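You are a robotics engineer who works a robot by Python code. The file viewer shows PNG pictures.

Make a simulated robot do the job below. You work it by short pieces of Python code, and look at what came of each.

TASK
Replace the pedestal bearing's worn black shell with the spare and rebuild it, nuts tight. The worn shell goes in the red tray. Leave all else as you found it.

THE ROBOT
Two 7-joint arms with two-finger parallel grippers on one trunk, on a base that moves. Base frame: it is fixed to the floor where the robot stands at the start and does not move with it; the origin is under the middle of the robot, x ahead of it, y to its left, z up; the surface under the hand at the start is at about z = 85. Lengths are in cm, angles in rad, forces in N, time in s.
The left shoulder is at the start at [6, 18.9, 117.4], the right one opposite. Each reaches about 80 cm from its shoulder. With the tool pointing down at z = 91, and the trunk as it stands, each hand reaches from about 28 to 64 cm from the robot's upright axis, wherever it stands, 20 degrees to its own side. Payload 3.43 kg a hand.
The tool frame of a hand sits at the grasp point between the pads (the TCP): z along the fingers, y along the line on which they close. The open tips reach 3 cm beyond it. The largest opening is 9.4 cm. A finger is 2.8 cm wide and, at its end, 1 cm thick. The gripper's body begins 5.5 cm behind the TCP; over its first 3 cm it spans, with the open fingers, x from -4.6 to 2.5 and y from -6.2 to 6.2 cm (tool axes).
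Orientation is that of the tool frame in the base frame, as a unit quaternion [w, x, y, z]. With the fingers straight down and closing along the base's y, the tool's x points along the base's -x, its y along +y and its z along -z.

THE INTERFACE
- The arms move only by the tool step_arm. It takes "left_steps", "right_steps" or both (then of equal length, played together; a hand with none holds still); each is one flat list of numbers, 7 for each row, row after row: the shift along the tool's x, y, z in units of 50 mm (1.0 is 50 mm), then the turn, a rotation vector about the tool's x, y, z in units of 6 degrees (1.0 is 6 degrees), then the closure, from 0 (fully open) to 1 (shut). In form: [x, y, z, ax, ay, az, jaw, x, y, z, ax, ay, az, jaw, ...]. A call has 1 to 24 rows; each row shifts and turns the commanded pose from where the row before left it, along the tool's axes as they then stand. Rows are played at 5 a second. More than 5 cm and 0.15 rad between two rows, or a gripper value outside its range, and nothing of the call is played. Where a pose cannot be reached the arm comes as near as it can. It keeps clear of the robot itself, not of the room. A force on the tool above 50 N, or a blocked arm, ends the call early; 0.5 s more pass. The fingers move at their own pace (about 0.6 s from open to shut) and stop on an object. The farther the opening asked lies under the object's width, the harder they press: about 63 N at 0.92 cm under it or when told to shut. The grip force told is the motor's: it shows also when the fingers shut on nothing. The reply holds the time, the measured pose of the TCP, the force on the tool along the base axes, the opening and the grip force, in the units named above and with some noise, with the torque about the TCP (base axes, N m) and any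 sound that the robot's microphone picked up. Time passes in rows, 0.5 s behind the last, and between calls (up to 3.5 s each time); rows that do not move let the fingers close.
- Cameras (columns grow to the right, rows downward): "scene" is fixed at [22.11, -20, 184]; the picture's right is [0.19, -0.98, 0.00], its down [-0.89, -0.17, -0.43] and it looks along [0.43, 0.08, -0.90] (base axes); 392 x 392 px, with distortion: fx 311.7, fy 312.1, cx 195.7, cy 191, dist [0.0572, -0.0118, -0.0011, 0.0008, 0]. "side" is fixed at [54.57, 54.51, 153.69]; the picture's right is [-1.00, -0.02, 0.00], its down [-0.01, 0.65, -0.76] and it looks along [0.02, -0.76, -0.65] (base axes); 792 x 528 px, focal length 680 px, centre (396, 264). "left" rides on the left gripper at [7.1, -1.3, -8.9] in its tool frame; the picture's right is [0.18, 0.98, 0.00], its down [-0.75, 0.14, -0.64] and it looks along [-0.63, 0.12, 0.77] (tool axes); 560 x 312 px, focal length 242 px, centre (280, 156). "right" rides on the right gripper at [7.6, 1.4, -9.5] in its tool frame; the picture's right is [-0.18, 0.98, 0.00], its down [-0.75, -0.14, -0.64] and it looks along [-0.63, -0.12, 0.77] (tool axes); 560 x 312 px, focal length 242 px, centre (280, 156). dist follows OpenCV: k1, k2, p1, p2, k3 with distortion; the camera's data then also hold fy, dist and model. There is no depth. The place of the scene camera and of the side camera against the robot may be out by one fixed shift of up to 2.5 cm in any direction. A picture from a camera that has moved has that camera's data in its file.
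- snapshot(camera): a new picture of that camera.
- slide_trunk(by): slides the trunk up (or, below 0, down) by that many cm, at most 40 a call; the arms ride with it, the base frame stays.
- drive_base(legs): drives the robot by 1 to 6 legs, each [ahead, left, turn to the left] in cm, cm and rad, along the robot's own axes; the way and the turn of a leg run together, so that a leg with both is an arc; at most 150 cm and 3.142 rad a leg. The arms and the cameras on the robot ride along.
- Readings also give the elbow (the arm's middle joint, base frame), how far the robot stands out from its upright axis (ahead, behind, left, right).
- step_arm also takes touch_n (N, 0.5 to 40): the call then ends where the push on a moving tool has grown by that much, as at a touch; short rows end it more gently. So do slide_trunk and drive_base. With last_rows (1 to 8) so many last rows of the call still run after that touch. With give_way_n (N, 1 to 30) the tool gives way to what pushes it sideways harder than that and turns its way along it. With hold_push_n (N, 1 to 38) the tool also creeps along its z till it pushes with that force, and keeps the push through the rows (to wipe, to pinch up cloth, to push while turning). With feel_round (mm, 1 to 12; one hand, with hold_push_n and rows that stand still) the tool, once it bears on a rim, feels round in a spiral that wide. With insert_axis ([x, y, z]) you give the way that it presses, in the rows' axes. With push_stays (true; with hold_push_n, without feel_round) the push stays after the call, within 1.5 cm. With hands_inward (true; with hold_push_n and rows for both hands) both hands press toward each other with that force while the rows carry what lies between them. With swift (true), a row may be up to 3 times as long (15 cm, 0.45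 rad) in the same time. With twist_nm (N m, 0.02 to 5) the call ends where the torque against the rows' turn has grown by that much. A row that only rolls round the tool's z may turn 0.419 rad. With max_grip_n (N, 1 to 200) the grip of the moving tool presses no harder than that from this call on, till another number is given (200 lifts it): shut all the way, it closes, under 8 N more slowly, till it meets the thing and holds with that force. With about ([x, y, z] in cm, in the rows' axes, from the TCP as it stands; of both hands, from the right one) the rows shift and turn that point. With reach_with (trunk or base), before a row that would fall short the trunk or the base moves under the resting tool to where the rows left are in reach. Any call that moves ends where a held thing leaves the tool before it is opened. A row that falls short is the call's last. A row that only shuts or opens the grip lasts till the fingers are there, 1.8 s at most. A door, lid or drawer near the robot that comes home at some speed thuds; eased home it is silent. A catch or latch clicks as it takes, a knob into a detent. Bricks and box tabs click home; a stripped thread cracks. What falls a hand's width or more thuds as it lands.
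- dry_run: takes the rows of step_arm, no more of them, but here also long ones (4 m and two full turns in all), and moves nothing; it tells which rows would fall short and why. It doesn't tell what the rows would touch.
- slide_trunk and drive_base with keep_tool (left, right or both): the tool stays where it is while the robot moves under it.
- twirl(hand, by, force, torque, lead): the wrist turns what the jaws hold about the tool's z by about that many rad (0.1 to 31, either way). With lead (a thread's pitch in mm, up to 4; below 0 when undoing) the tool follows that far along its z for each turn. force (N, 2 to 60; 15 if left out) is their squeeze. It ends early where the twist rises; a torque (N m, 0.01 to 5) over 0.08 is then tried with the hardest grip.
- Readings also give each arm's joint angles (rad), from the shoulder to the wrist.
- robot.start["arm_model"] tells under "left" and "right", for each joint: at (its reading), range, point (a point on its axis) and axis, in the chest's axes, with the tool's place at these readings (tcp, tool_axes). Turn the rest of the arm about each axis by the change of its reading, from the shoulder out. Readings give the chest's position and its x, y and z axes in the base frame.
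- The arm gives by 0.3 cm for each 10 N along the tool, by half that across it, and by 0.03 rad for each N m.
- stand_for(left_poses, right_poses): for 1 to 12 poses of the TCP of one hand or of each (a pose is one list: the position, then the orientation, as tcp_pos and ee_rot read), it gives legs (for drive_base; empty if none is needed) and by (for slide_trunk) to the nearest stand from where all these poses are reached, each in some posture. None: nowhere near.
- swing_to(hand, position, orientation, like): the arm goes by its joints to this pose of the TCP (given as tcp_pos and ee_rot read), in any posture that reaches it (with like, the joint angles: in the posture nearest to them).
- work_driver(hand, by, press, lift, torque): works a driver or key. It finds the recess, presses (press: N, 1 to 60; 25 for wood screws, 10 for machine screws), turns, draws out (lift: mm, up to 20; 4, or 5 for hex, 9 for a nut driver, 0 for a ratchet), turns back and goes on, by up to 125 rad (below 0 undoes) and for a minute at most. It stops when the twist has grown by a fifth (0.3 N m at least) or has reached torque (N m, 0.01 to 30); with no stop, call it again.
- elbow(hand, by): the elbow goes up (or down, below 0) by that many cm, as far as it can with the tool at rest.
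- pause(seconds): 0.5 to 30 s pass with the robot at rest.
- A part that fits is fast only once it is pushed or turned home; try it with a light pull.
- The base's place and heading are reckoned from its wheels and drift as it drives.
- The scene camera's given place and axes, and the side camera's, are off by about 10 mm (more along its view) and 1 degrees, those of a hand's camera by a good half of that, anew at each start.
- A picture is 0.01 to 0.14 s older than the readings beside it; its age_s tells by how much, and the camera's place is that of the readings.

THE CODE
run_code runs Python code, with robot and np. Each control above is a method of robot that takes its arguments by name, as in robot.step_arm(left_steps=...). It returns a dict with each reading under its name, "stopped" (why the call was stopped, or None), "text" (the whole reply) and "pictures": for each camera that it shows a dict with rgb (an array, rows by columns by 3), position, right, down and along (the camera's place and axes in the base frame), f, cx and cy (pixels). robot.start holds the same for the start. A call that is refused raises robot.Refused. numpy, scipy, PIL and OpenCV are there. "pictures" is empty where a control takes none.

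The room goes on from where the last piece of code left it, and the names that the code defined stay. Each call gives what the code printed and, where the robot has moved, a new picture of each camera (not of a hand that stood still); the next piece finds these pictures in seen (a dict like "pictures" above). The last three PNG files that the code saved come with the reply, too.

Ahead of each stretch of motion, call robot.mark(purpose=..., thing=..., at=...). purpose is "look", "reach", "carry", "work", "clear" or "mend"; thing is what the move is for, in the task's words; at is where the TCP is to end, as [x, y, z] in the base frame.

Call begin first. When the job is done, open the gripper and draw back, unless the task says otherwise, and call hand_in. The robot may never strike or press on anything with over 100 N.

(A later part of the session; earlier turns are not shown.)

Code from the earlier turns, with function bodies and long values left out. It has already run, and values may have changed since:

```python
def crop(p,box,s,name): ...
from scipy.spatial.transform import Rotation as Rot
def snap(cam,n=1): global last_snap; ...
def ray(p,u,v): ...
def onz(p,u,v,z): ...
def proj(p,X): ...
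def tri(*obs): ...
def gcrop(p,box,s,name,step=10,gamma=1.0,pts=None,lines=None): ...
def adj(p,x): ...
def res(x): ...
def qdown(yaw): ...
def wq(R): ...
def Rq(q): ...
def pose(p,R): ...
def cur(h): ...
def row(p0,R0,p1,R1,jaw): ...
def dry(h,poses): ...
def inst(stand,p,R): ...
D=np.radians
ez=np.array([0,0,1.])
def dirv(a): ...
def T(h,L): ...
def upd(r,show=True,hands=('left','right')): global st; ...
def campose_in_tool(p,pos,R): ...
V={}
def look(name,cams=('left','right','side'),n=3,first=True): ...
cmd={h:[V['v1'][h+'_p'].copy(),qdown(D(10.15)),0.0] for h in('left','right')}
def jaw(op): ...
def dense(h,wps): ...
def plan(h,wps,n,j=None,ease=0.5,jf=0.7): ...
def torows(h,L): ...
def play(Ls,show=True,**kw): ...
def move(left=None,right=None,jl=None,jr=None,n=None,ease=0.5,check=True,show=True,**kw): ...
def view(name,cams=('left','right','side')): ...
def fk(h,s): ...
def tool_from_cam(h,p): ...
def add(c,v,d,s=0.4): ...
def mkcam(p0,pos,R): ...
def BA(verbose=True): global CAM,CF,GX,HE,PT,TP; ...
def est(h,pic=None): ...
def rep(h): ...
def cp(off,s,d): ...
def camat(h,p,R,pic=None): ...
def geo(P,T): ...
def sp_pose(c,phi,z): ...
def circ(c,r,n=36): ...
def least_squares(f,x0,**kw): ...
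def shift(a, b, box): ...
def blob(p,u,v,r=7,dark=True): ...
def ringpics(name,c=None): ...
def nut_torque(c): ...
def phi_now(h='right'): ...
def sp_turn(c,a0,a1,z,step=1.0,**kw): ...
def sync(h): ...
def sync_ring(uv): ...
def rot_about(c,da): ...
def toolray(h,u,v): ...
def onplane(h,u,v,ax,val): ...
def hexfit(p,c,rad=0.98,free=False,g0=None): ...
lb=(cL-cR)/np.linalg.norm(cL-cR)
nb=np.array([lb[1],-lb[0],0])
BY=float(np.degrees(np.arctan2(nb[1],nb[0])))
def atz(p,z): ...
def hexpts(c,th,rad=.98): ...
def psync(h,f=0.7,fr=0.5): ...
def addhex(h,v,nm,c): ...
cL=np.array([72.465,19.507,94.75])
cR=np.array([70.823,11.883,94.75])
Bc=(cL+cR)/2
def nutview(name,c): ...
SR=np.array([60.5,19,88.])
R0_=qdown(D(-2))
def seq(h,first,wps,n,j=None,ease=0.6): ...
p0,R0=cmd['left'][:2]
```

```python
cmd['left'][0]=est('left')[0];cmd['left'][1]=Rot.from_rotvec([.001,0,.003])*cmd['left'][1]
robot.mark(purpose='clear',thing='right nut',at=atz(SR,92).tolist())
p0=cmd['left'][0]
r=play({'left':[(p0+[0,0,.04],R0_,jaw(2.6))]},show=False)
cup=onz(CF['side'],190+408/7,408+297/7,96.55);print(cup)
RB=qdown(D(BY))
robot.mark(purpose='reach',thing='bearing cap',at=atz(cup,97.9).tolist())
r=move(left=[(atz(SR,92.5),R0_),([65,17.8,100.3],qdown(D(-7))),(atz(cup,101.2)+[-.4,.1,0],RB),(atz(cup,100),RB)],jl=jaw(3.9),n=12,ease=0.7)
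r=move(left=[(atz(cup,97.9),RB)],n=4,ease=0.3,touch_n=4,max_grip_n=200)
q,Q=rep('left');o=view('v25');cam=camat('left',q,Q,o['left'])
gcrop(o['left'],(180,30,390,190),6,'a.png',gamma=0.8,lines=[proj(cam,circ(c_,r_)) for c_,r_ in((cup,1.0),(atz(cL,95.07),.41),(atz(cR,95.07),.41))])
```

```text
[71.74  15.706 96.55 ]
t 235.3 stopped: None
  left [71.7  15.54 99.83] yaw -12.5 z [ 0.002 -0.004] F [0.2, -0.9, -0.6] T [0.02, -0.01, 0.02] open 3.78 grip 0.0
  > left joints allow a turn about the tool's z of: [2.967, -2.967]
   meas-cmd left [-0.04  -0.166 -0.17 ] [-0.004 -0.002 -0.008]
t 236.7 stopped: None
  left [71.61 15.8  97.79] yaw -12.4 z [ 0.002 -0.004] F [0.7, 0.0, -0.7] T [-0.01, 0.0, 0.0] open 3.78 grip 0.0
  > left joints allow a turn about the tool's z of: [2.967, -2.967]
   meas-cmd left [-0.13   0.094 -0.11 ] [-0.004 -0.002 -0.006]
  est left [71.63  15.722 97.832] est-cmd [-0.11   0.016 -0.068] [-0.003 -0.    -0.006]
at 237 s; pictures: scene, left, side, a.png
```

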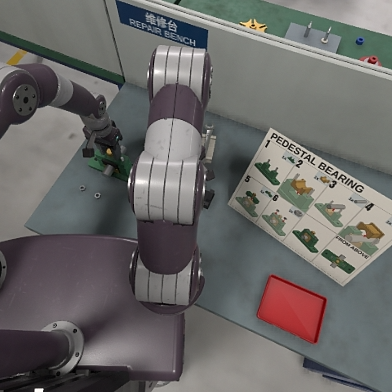

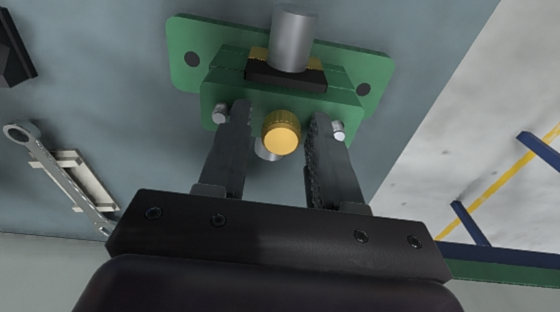

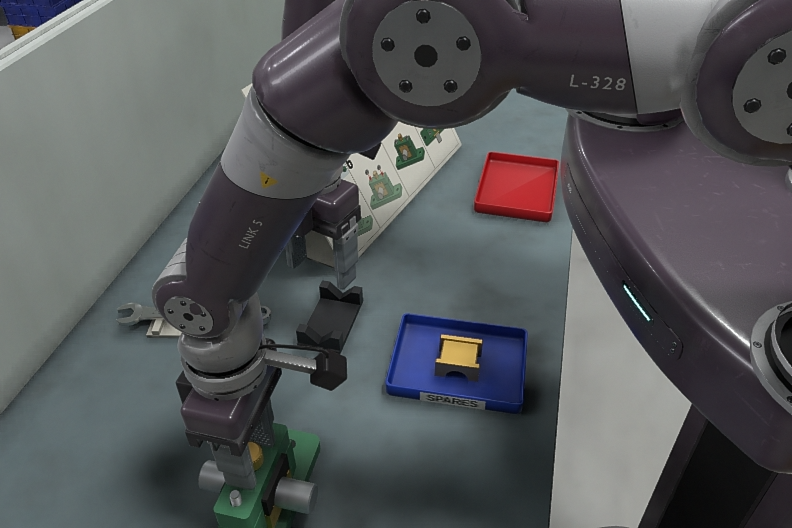

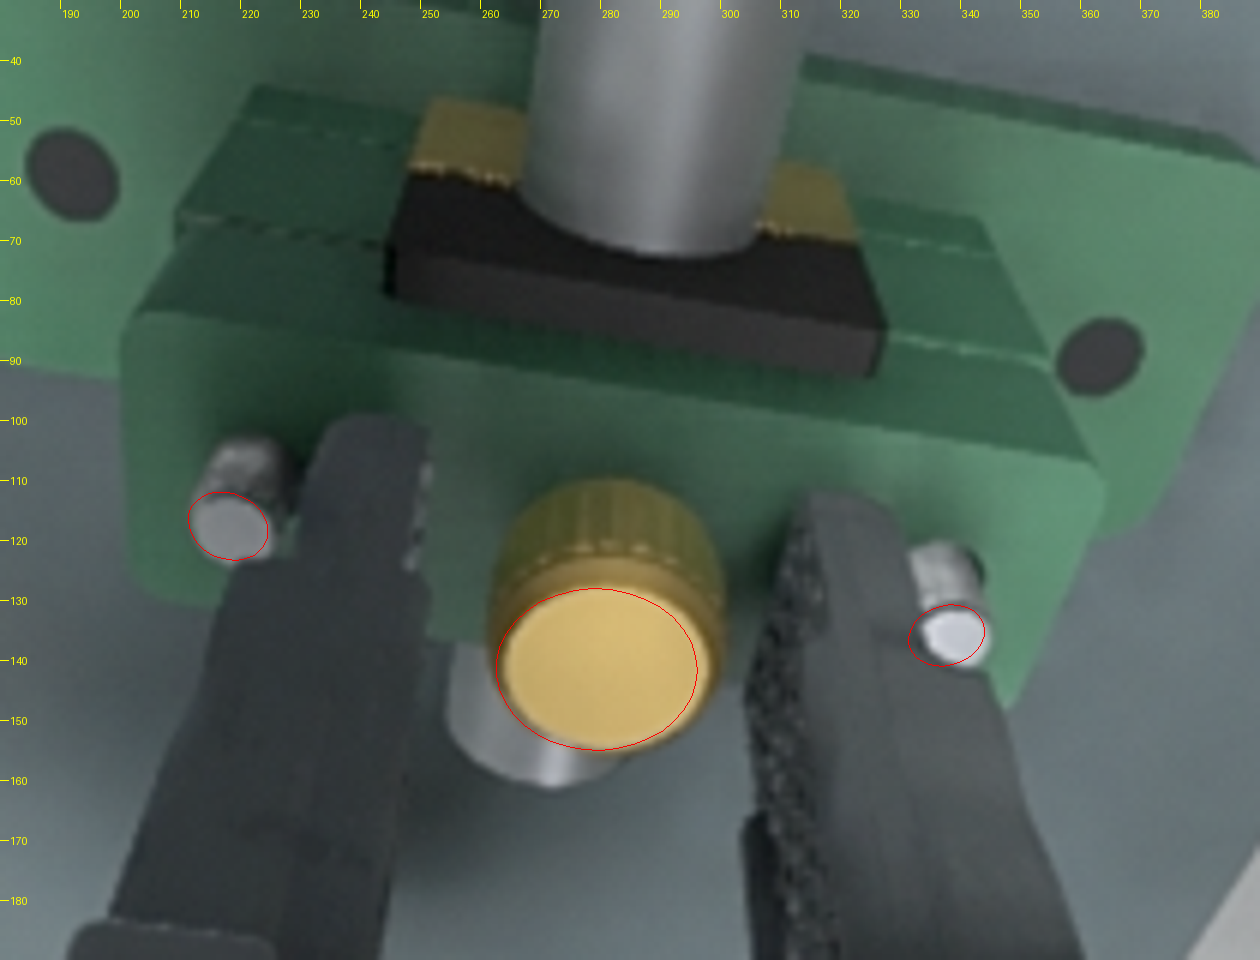

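```python
p0,R0=cmd['left'][:2];p0=p0+.04*lb+.05*nb
r=play({'left':[(p0,R0,jaw(3.0)),(p0,R0,1.0)]})
CAP_G=rep('left');view('cap_grip')
robot.mark(purpose='carry',thing='bearing cap',at=[67,36,101])
r=move(left=[(p0+[0,0,4.2],R0)],n=9,ease=0.4,touch_n=16)
q,Q=rep('left');o=view('v26');cam=camat('left',q,Q,o['left'])
gcrop(o['left'],(180,0,390,170),6,'a.png',gamma=0.8,lines=[proj(cam,circ(c_,r_)) for c_,r_ in((atz(cL,95.07),.41),(atz(cR,95.07),.41))])
gcrop(o['side'],(180,385,330,528),7,'c.png',gamma=.8)
```

```text
t 237.7 stopped: None
  left [71.61 15.83 97.82] yaw -12.4 z [-0.001 -0.006] F [-0.1, 1.4, 0.6] T [-0.06, -0.01, 0.01] open 2.34 grip 63.1
  > left joints allow a turn about the tool's z of: [2.967, -2.967]
   meas-cmd left [-0.188  0.096 -0.08 ] [-0.006  0.001 -0.006]
  est left [71.661 15.698 97.897] est-cmd [-0.136 -0.037 -0.003] [-0.005  0.001 -0.005]
t 240.0 stopped: None
  left [ 71.91  15.67 102.19] yaw -12.3 z [-0.002 -0.004] F [0.0, -0.9, -5.6] T [0.0, 0.01, 0.02] open 2.34 grip 63.0
  > left joints allow a turn about the tool's z of: [2.967, -2.967]
   meas-cmd left [ 0.112 -0.064  0.09 ] [-0.004  0.002 -0.004]
  est left [ 71.817  15.61  102.169] est-cmd [ 0.02  -0.125  0.069] [-0.002  0.003 -0.004]
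at 240 s; pictures: scene, left, side, a.png, c.png
```

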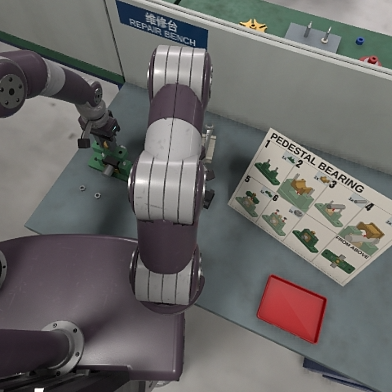

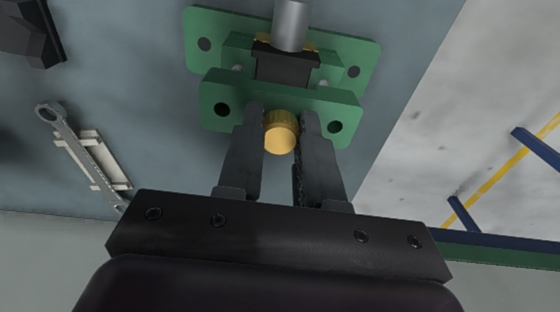

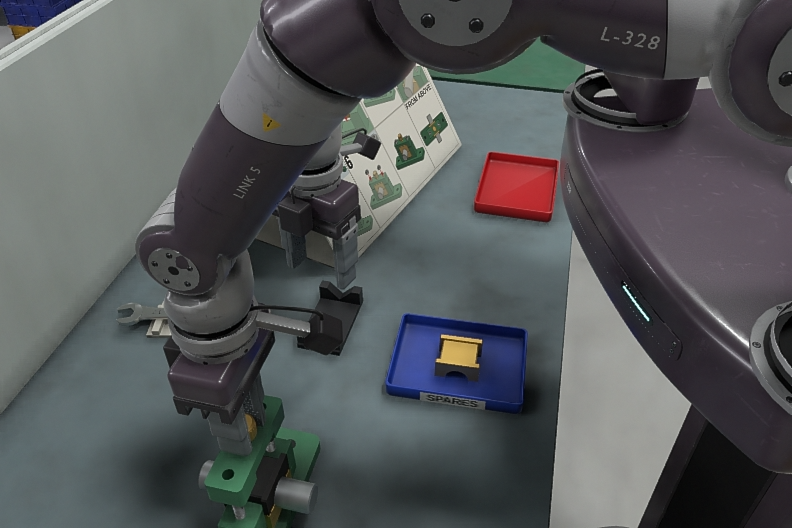

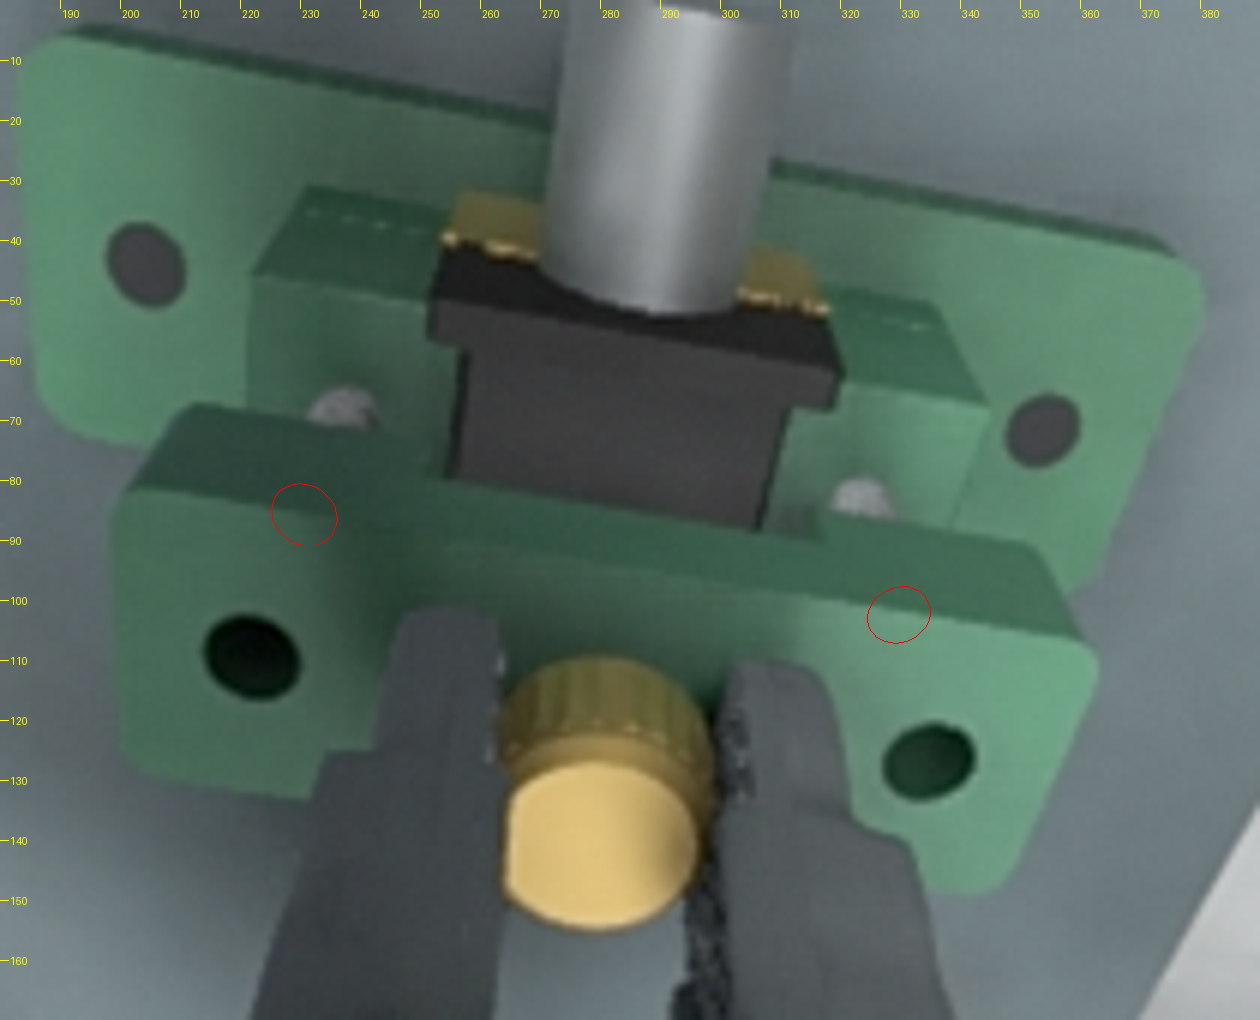

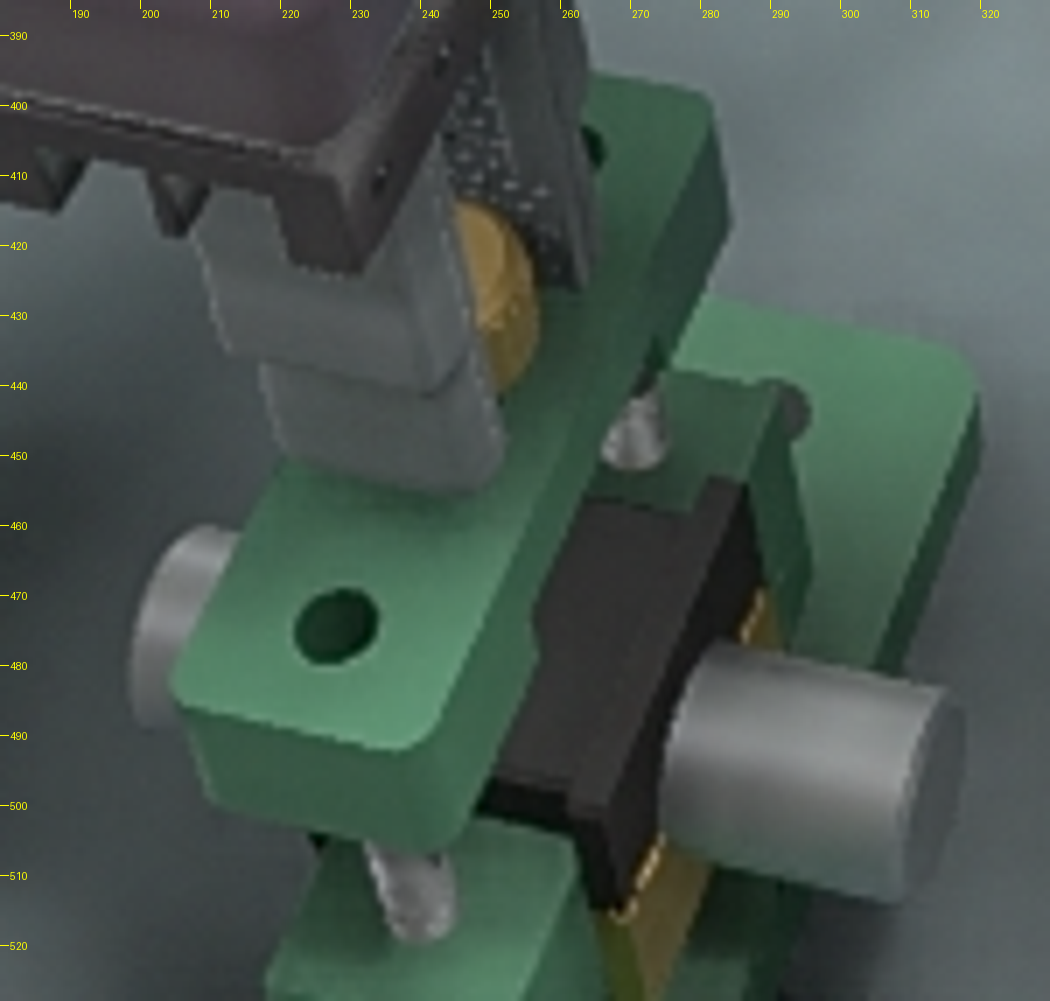

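```python
CAP_UP=(cmd['left'][0].copy(),cmd['left'][1])
sync('right');RS=qdown(D(BY+90));PARK_L=np.array([55.5,30,102.])
robot.mark(purpose='reach',thing='worn black shell',at=atz(Bc,95.05).tolist())
r=move(left=[([69,18,103],RB),(PARK_L,RB)],right=[(atz(Bc,101)-4*lb,RS),(atz(Bc,99.3),RS)],jr=jaw(6.4),n=13,ease=0.8)
upd(robot.pause(seconds=0.5),False)
q,Q=rep('right');o=view('v27');cam=camat('right',q,Q,o['right'])
def shell_outline(c,yaw,hn=2.45,hl=2.75,tf=.5):
    n=dirv(yaw);l=dirv(yaw+90)
    return [np.array([c+s*a*n+b*l for a,b in[(hn,hl),(hn,-hl),(hn-tf,-hl),(hn-tf,hl),(hn,hl)]]) for s in(1,-1)]
SH=atz(Bc,92.92)
gcrop(o['right'],(170,0,390,170),6,'a.png',gamma=0.7,lines=[proj(cam,x) for x in shell_outline(SH,BY)+[circ(atz(cL,95.07),.41),circ(atz(cR,95.07),.41)]])
gcrop(o['side'],(180,385,330,528),7,'c.png',gamma=.8,lines=[proj(CF['side'],x) for x in shell_outline(SH,BY)])
```

```text
t 243.7 stopped: None
  left [ 55.54  30.   101.93] yaw -12.4 z [-0.    -0.004] F [-0.1, 0.5, -5.6] T [0.04, 0.0, -0.02] open 2.34 grip 63.2
  right [71.65 15.76 99.33] yaw 78.1 z [ 0.001 -0.002] F [-0.2, -0.6, -1.0] T [0.03, -0.03, 0.0] open 6.57 grip 0.0
  > left joints allow a turn about the tool's z of: [2.443, -3.316]
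  > right joints allow a turn about the tool's z of: [3.665, -2.269]
   meas-cmd left [ 0.04  0.   -0.07] [-0.004  0.    -0.006]
   meas-cmd right [0.006 0.065 0.03 ] [-0.002 -0.001  0.002]
  est right [71.702 15.786 99.277] est-cmd [ 0.058  0.091 -0.023] [-0.001 -0.002  0.002]
at 244 s; pictures: scene, right, left, side, a.png, c.png
```

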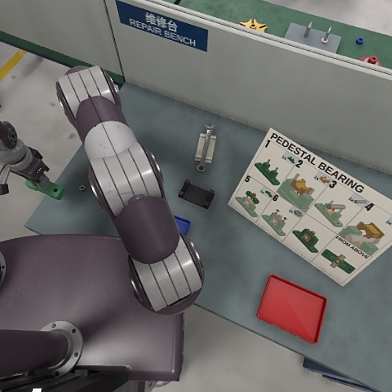

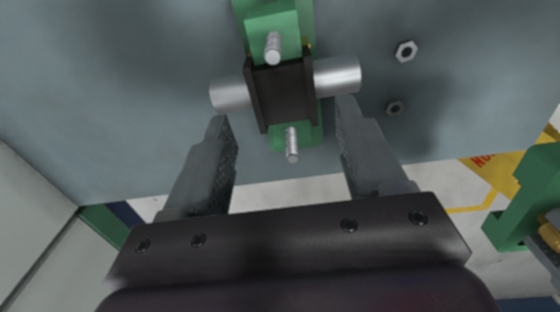

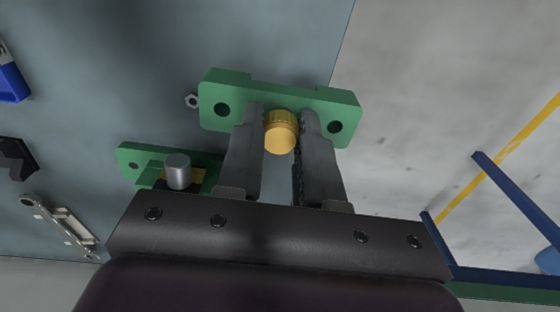

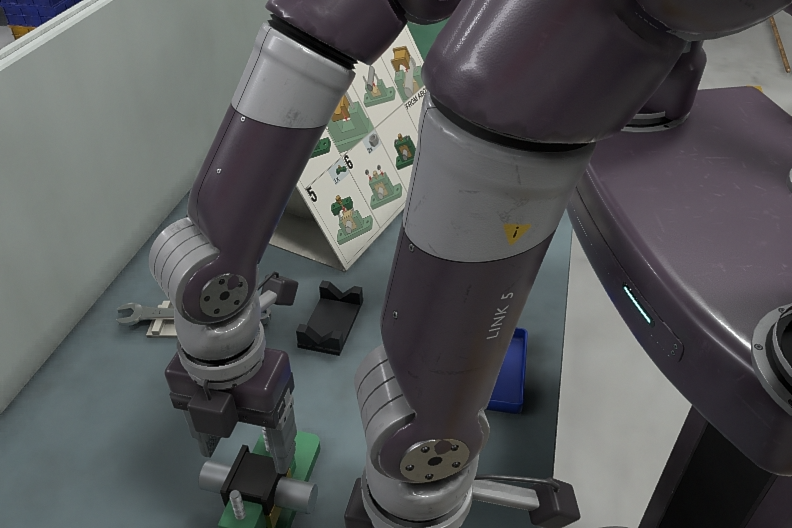

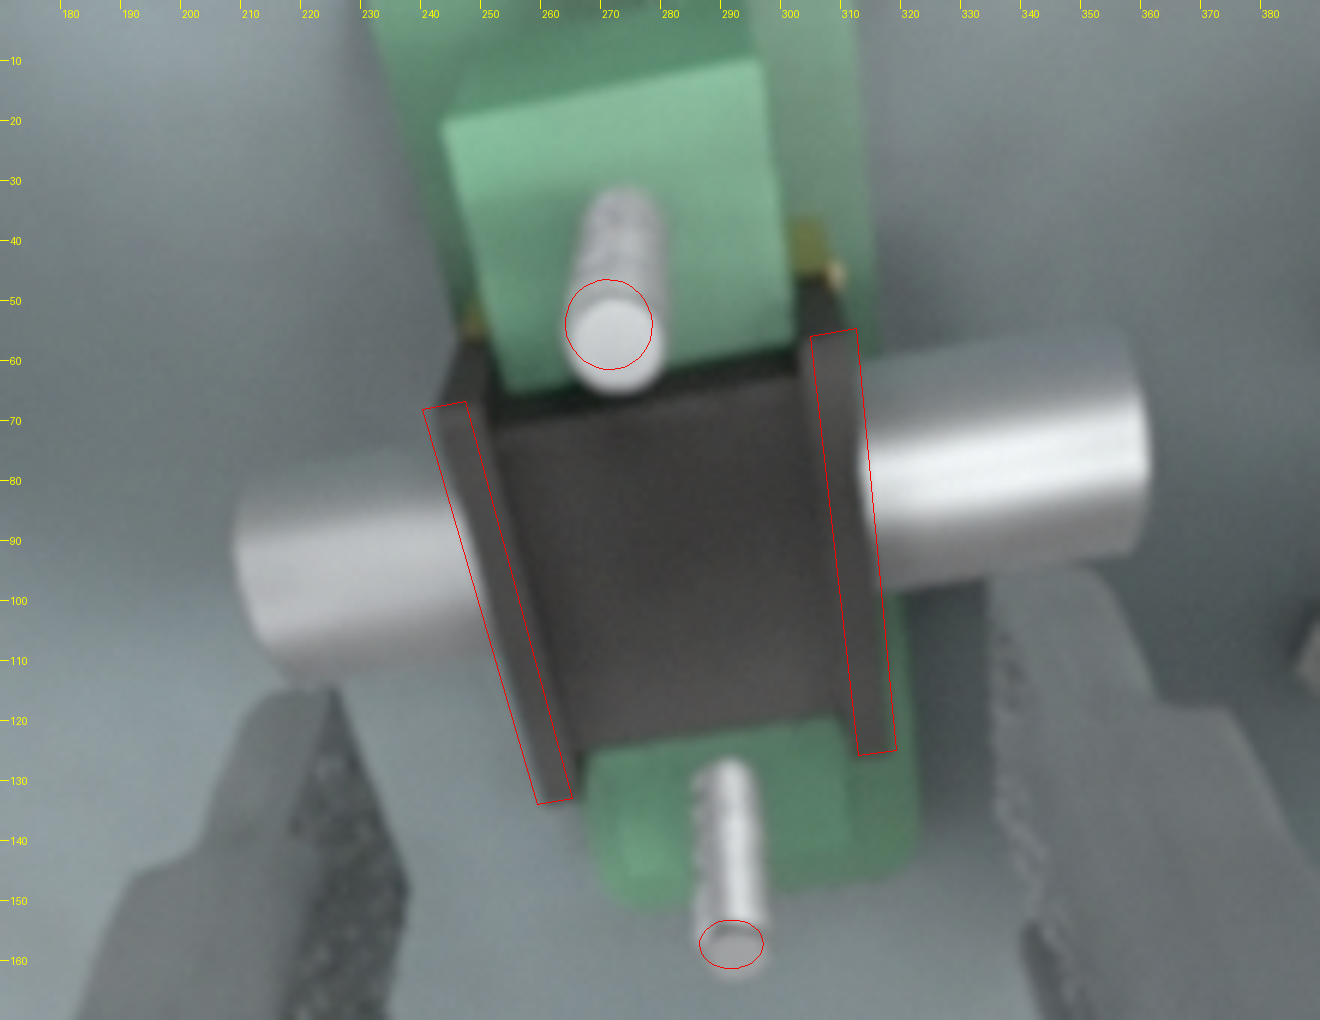

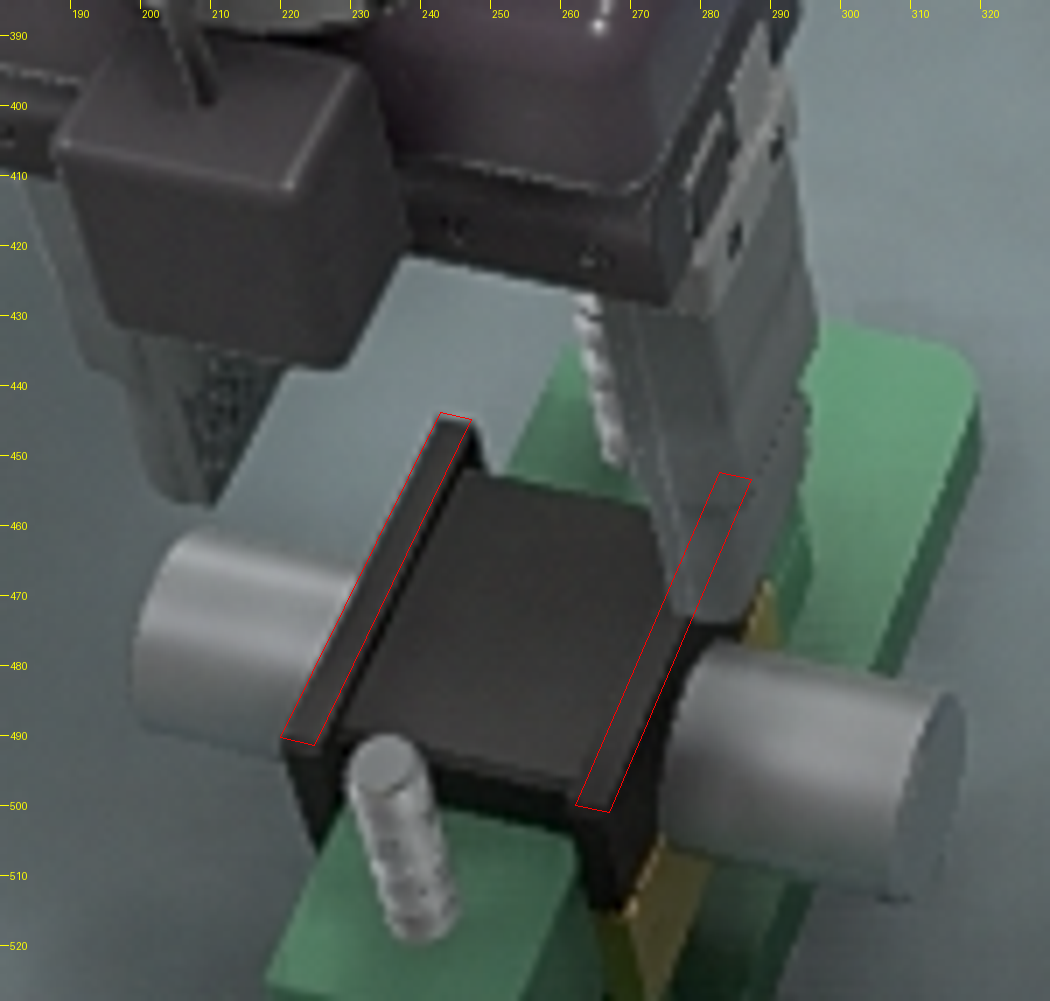

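```python
psync('right',.6,.3)
r=move(right=[(atz(Bc,95.1),RS)],n=7,ease=0.6,touch_n=4)
q,Q=rep('right');o=view('v28');cam=camat('right',q,Q,o['right'])
gcrop(o['right'],(170,30,390,200),6,'a.png',gamma=0.6,lines=[proj(cam,x) for x in shell_outline(SH,BY,2.38)+[circ(atz(cL,95.07),.41),circ(atz(cR,95.07),.41)]])
gcrop(o['side'],(180,385,330,528),7,'c.png',gamma=.8)
```

```text
t 246.4 stopped: None
  right [71.7  15.73 95.17] yaw 78.1 z [ 0.001 -0.002] F [0.0, -1.1, 0.3] T [-0.03, -0.01, 0.01] open 6.57 grip 0.0
  > right joints allow a turn about the tool's z of: [3.665, -2.269]
   meas-cmd right [0.056 0.035 0.07 ] [-0.002 -0.001  0.002]
  est right [71.77  15.776 95.105] est-cmd [0.126 0.081 0.005] [-0.001 -0.002  0.001]
at 246 s; pictures: scene, right, side, a.png, c.png
```

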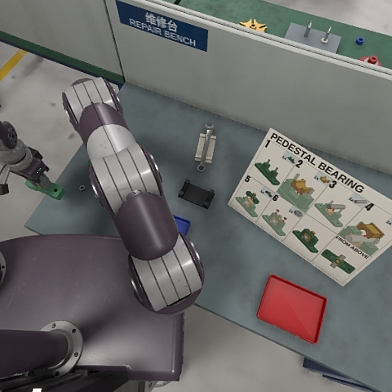

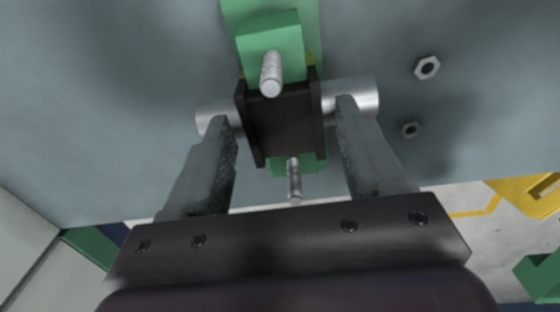

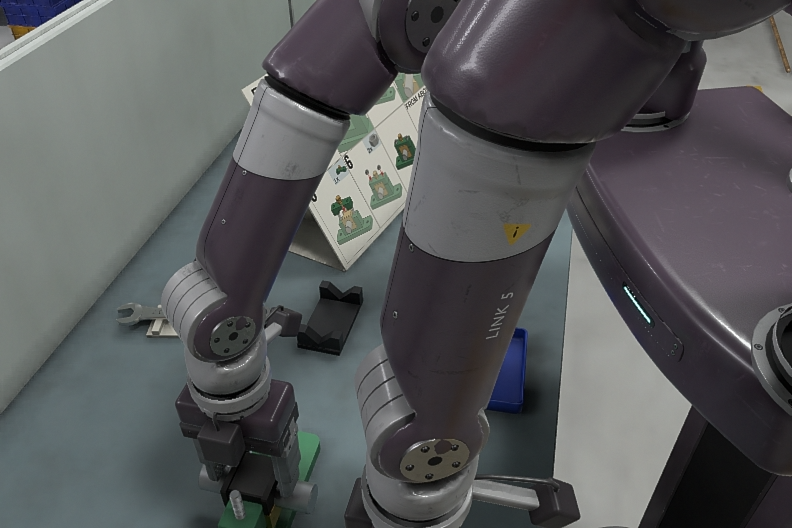

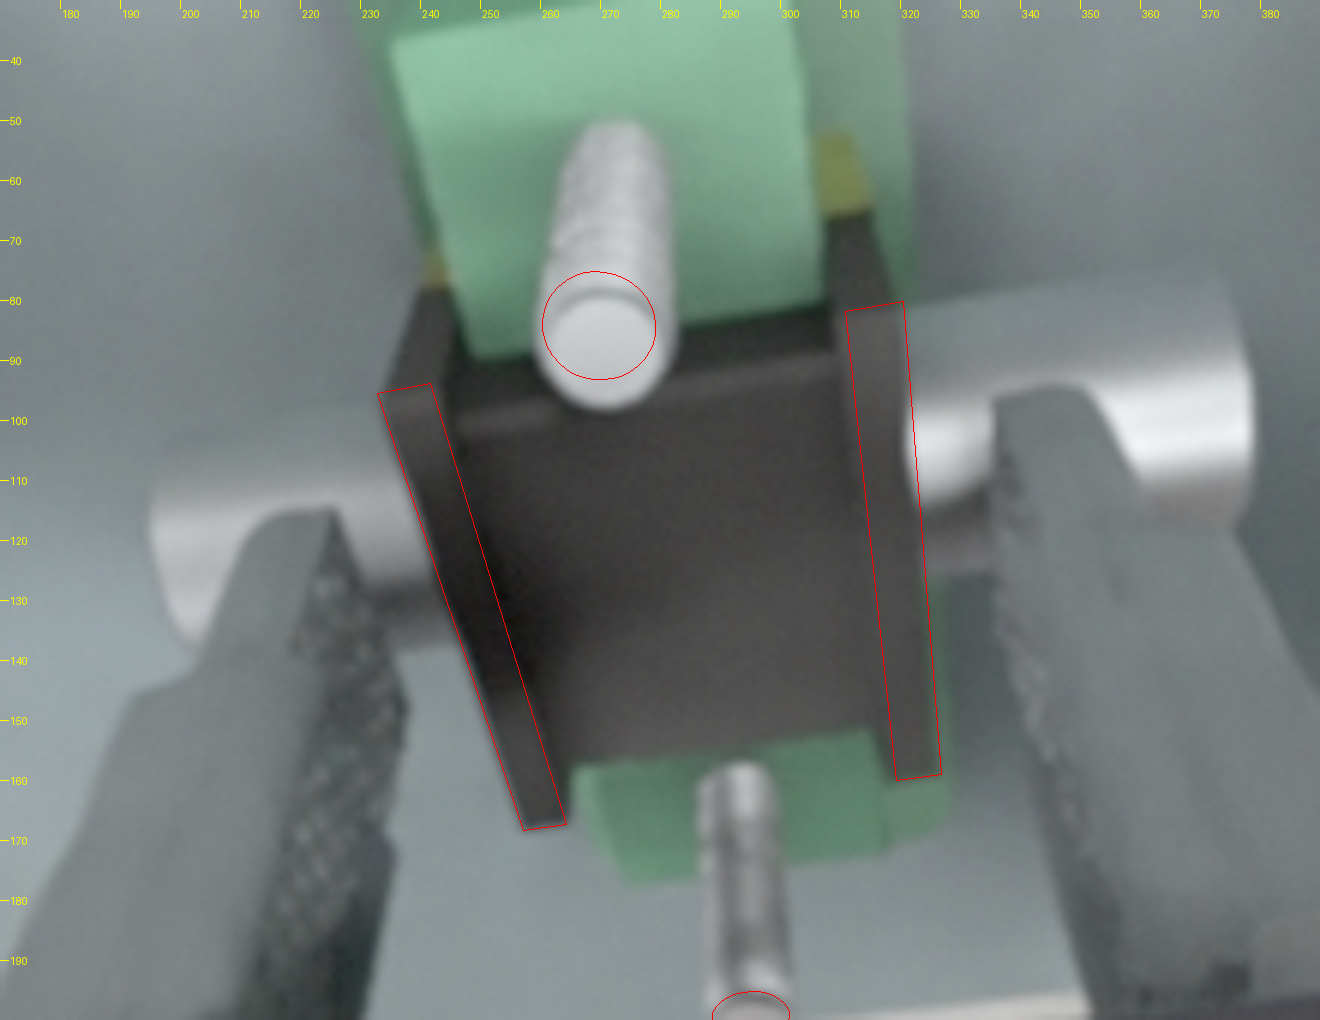

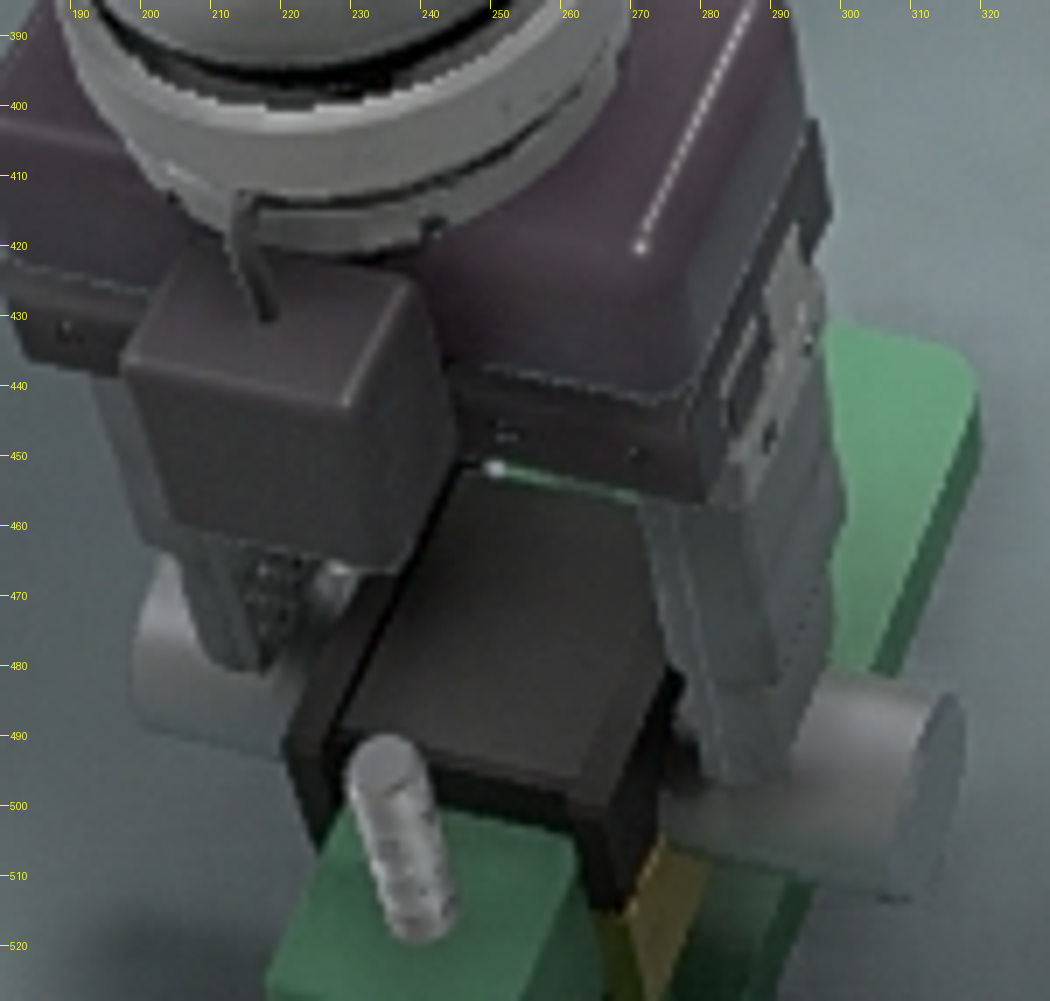

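```python
p0,R0=cmd['right'][:2];p0=p0-.06*nb
r=play({'right':[(p0,R0,jaw(5.4)),(p0,R0,1.0)]},max_grip_n=40)
SH_G=rep('right');view('sh_grip')
robot.mark(purpose='carry',thing='worn black shell',at=[38.6,-46,90])
r=move(right=[(p0+[0,0,2.3],R0)],n=5,ease=0.3,touch_n=12)
q,Q=rep('right');o=view('v29');cam=camat('right',q,Q,o['right'])
gcrop(V['sh_grip']['right'],(190,10,370,200),5,'b.png',gamma=0.6)
gcrop(o['right'],(190,10,370,200),5,'a.png',gamma=0.6)
gcrop(o['side'],(180,385,330,528),7,'c.png',gamma=.8)
```

```text
t 247.6 stopped: None
  right [71.61 15.69 95.13] yaw 77.9 z [-0.    -0.003] F [-0.4, 1.1, -0.2] T [0.02, -0.02, 0.03] open 4.8 grip 36.2
  > right joints allow a turn about the tool's z of: [3.665, -2.269]
   meas-cmd right [ 0.025 -0.018  0.03 ] [-0.003  0.    -0.001]
  est right [71.661 15.717 95.124] est-cmd [0.076 0.01  0.024] [-0.003  0.    -0.   ]
t 249.0 stopped: None
  right [71.69 15.52 97.5 ] yaw 77.9 z [-0.001 -0.006] F [0.0, -0.3, -3.6] T [0.0, 0.01, 0.01] open 4.8 grip 36.4
  > right joints allow a turn about the tool's z of: [3.665, -2.269]
   meas-cmd right [ 0.105 -0.188  0.1  ] [-0.006  0.001 -0.001]
  est right [71.77  15.531 97.554] est-cmd [ 0.185 -0.177  0.154] [-0.004 -0.     0.001]
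at 249 s; pictures: scene, right, side, b.png, a.png, c.png
```

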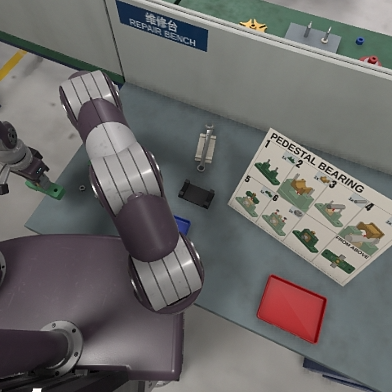

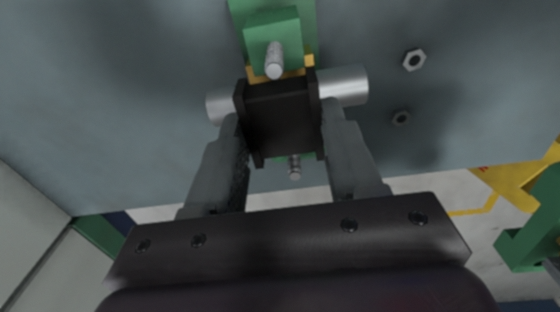

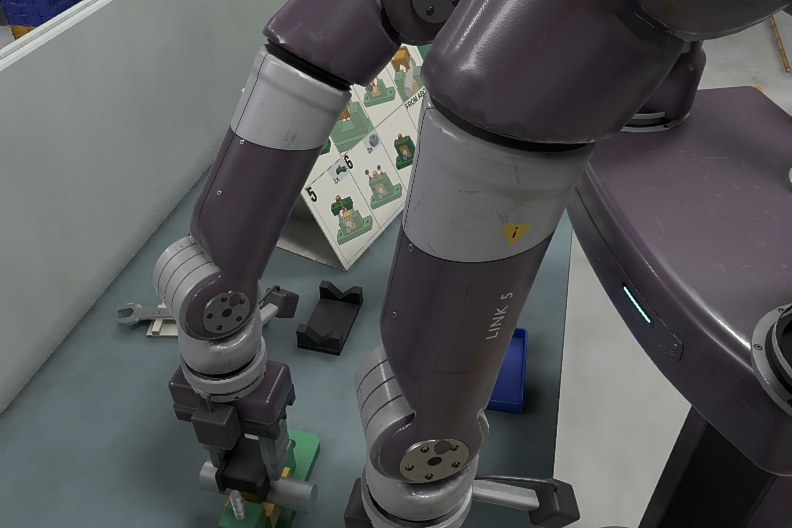

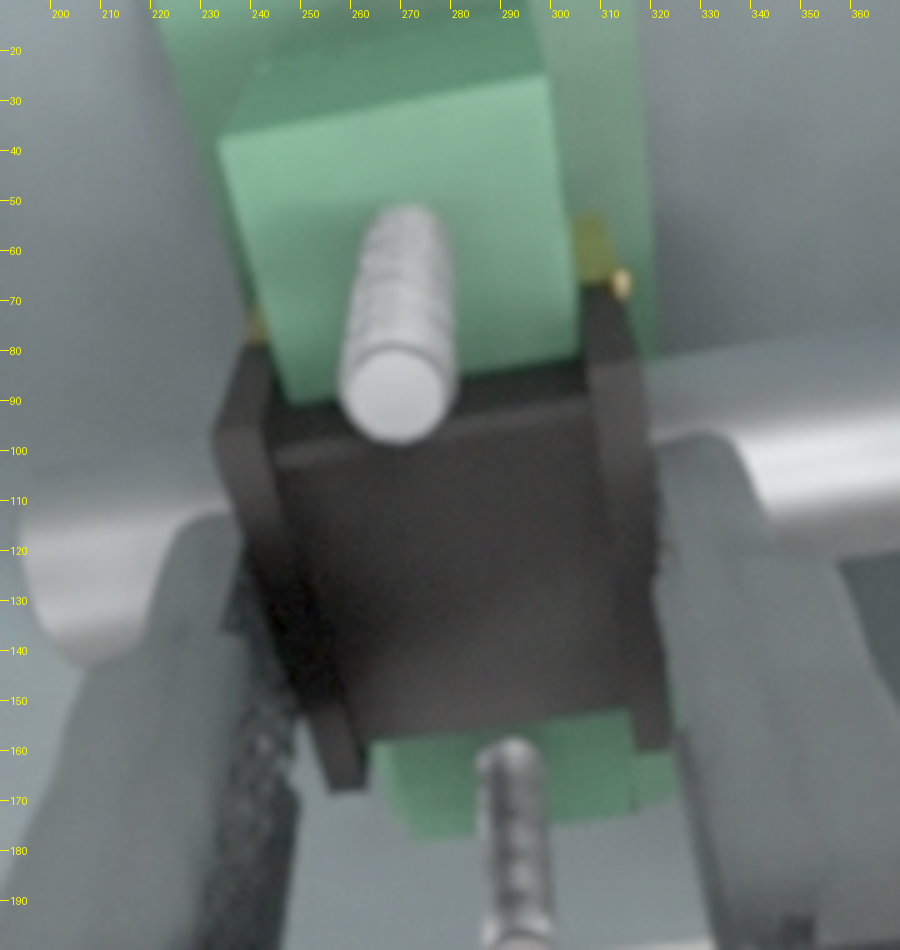

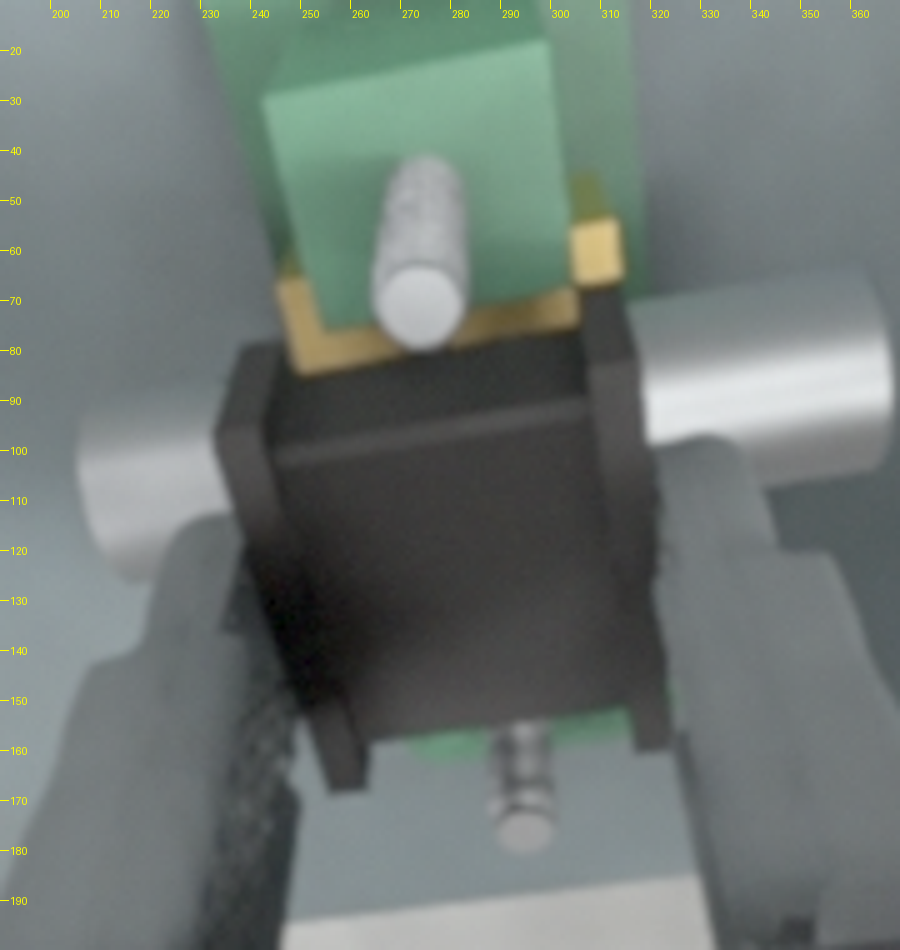

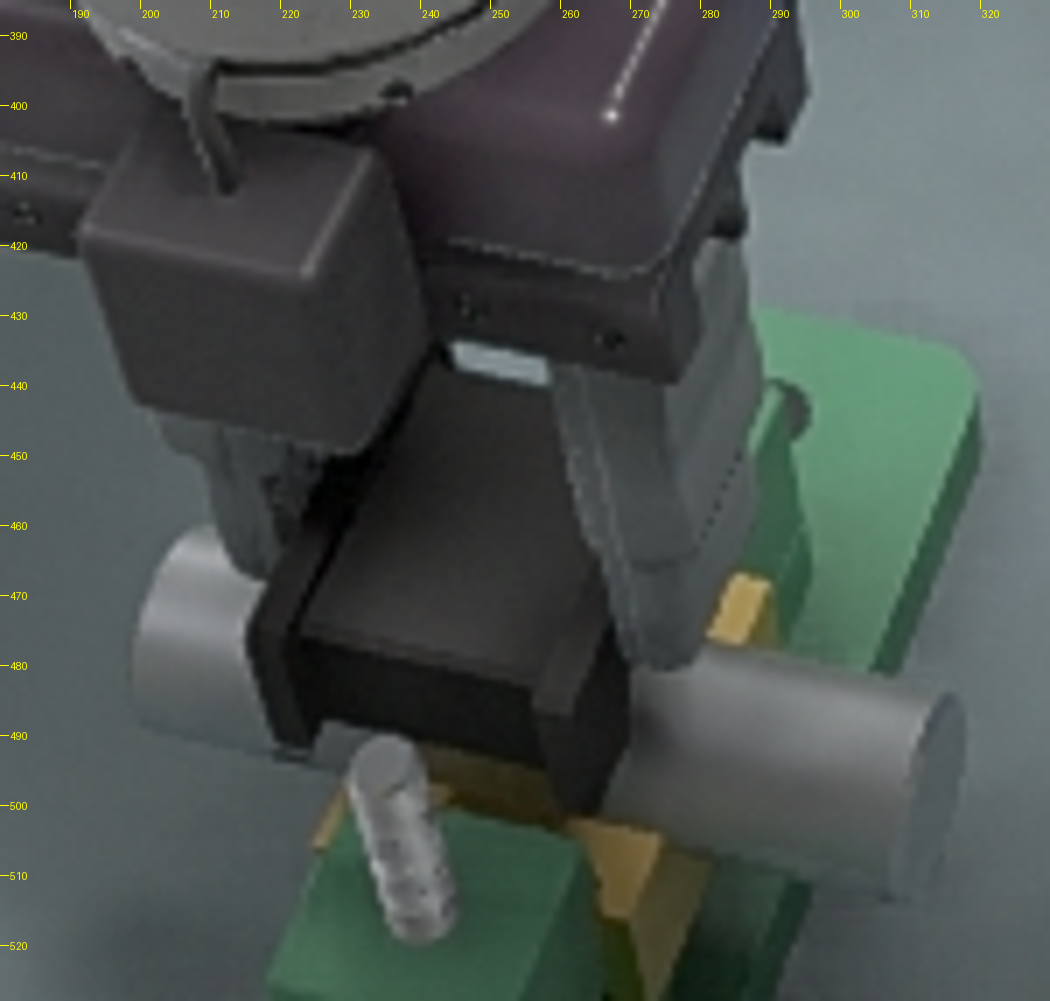

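```python
RED=np.mean([onz(CF['scene'],u/3,v/3,86.5) for u,v in[(812,824),(980,896),(950,1032),(769,948)]],0);print(RED,np.mean([onz(CF['side'],u,v,86.5) for u,v in[(488,152),(559,159),(553,214),(474,205)]],0))
RT=qdown(D(-10));p0=cmd['right'][0]
r=move(right=[(atz(p0,101.3),RS),([59,-9,100],qdown(D(55))),([51.5,-30,97],qdown(D(25))),(atz(RED,94)+[1,1,0],qdown(D(-6))),(atz(RED,91),RT)],ease=0.4,n=26)
r=move(right=[(atz(RED,89.4),RT)],n=6,ease=0,touch_n=4)
q,Q=rep('right')
```

```text
[ 38.051 -46.528  86.5  ] [ 37.98  -47.159  86.5  ]
t 255.7 stopped: None
  right [ 38.17 -46.61  90.88] yaw -10.2 z [-0.002 -0.002] F [-0.6, -0.5, -3.4] T [-0.01, -0.01, -0.02] open 4.8 grip 35.8
  > right joints allow a turn about the tool's z of: [6.283, -4.538]
   meas-cmd right [ 0.119 -0.082 -0.12 ] [-0.002  0.002 -0.004]
t 257.2 stopped: stopped in row 5 (right hand): the force on the tool changed by as much as was asked; the commanded pose now lies on the row's line, as far along as the tool got
  right [ 38.07 -46.6   89.96] yaw -10.2 z [-0.004 -0.002] F [-0.7, -0.6, -4.3] T [-0.03, 0.01, -0.03] open 4.8 grip 36.6
  > right joints allow a turn about the tool's z of: [6.283, -4.538]
  > stopped in row 5 (right hand): the force on the tool changed by as much as was asked; the commanded pose now lies on the row's line, as far along as the tool got
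   meas-cmd right [ 0.019 -0.072  0.56 ] [-0.002  0.004 -0.004]
  est right [ 38.11  -46.566  89.963] est-cmd [ 0.059 -0.038  0.563] [-0.001  0.003 -0.003]
at 257 s; pictures: scene, right, side
```

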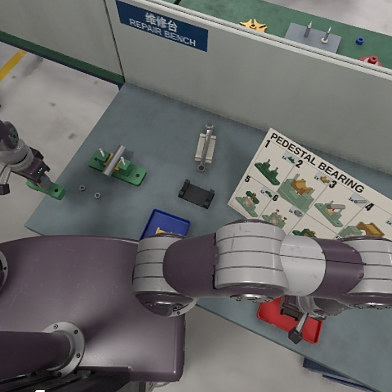

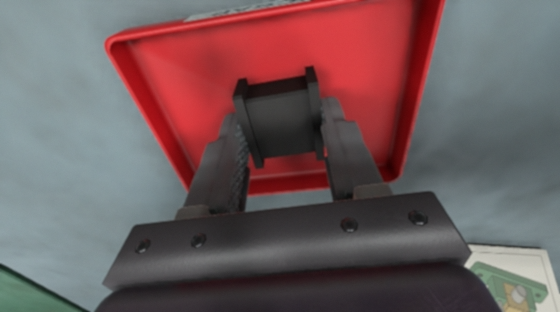

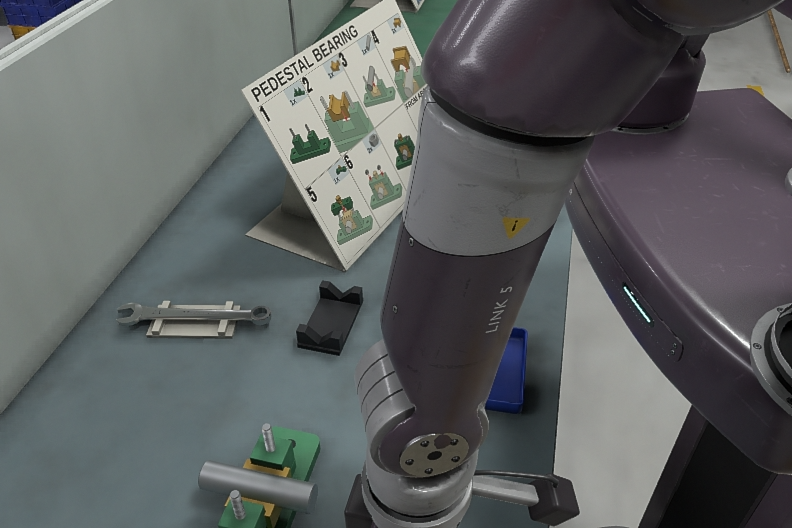

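```python
SP=np.mean([PT[k] for k in('s_mm','s_mp','s_pm','s_pp')],0);d=PT['s_pm']+PT['s_pp']-PT['s_mm']-PT['s_mp'];SPY=float(np.degrees(np.arctan2(d[1],d[0])));print(SP,SPY)
cmd['right'][0]=est('right')[0];cmd['right'][1]=Rot.from_rotvec([-.001,.001,-.002])*cmd['right'][1]
p0=cmd['right'][0];RP=qdown(D(SPY))
robot.mark(purpose='clear',thing='worn black shell',at=atz(p0,94).tolist())
r=play({'right':[(p0,RT,jaw(6.6))]},show=False)
robot.mark(purpose='reach',thing='spare shell',at=atz(SP,89.9).tolist())
r=move(right=[(atz(p0,93.5),RT),([51,-29,94.5],RT),([52.5,-12,94.2],RP),(atz(SP,92.8),RP)],n=16,ease=0.6)
upd(robot.pause(seconds=0.5),False)
q,Q=rep('right');o=view('v30');cam=camat('right',q,Q,o['right'])
gcrop(o['right'],(170,10,390,180),6,'a.png',gamma=0.8,lines=[proj(cam,x) for x in shell_outline(atz(SP,87.72),SPY-90,2.4)])
```

```text
[50.021 -5.651 87.868] -8.701284334360642
Traceback (most recent call last):
  File "code52", line 8, in <module>
    r=move(right=[(atz(p0,93.5),RT),([51,-29,94.5],RT),([52.5,-12,94.2],RP),(atz(SP,92.8),RP)],n=16,ease=0.6)
  File "code14", line 42, in move
    return play(Ls,show,**kw)
  File "code14", line 26, in play
    r=robot.step_arm(**{h+'_steps':torows(h,L) for h,L in part.items()},**kw)
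Refused: row 6 steps farther than a row can; nothing moved
at 258 s; pictures: scene, right, side
```

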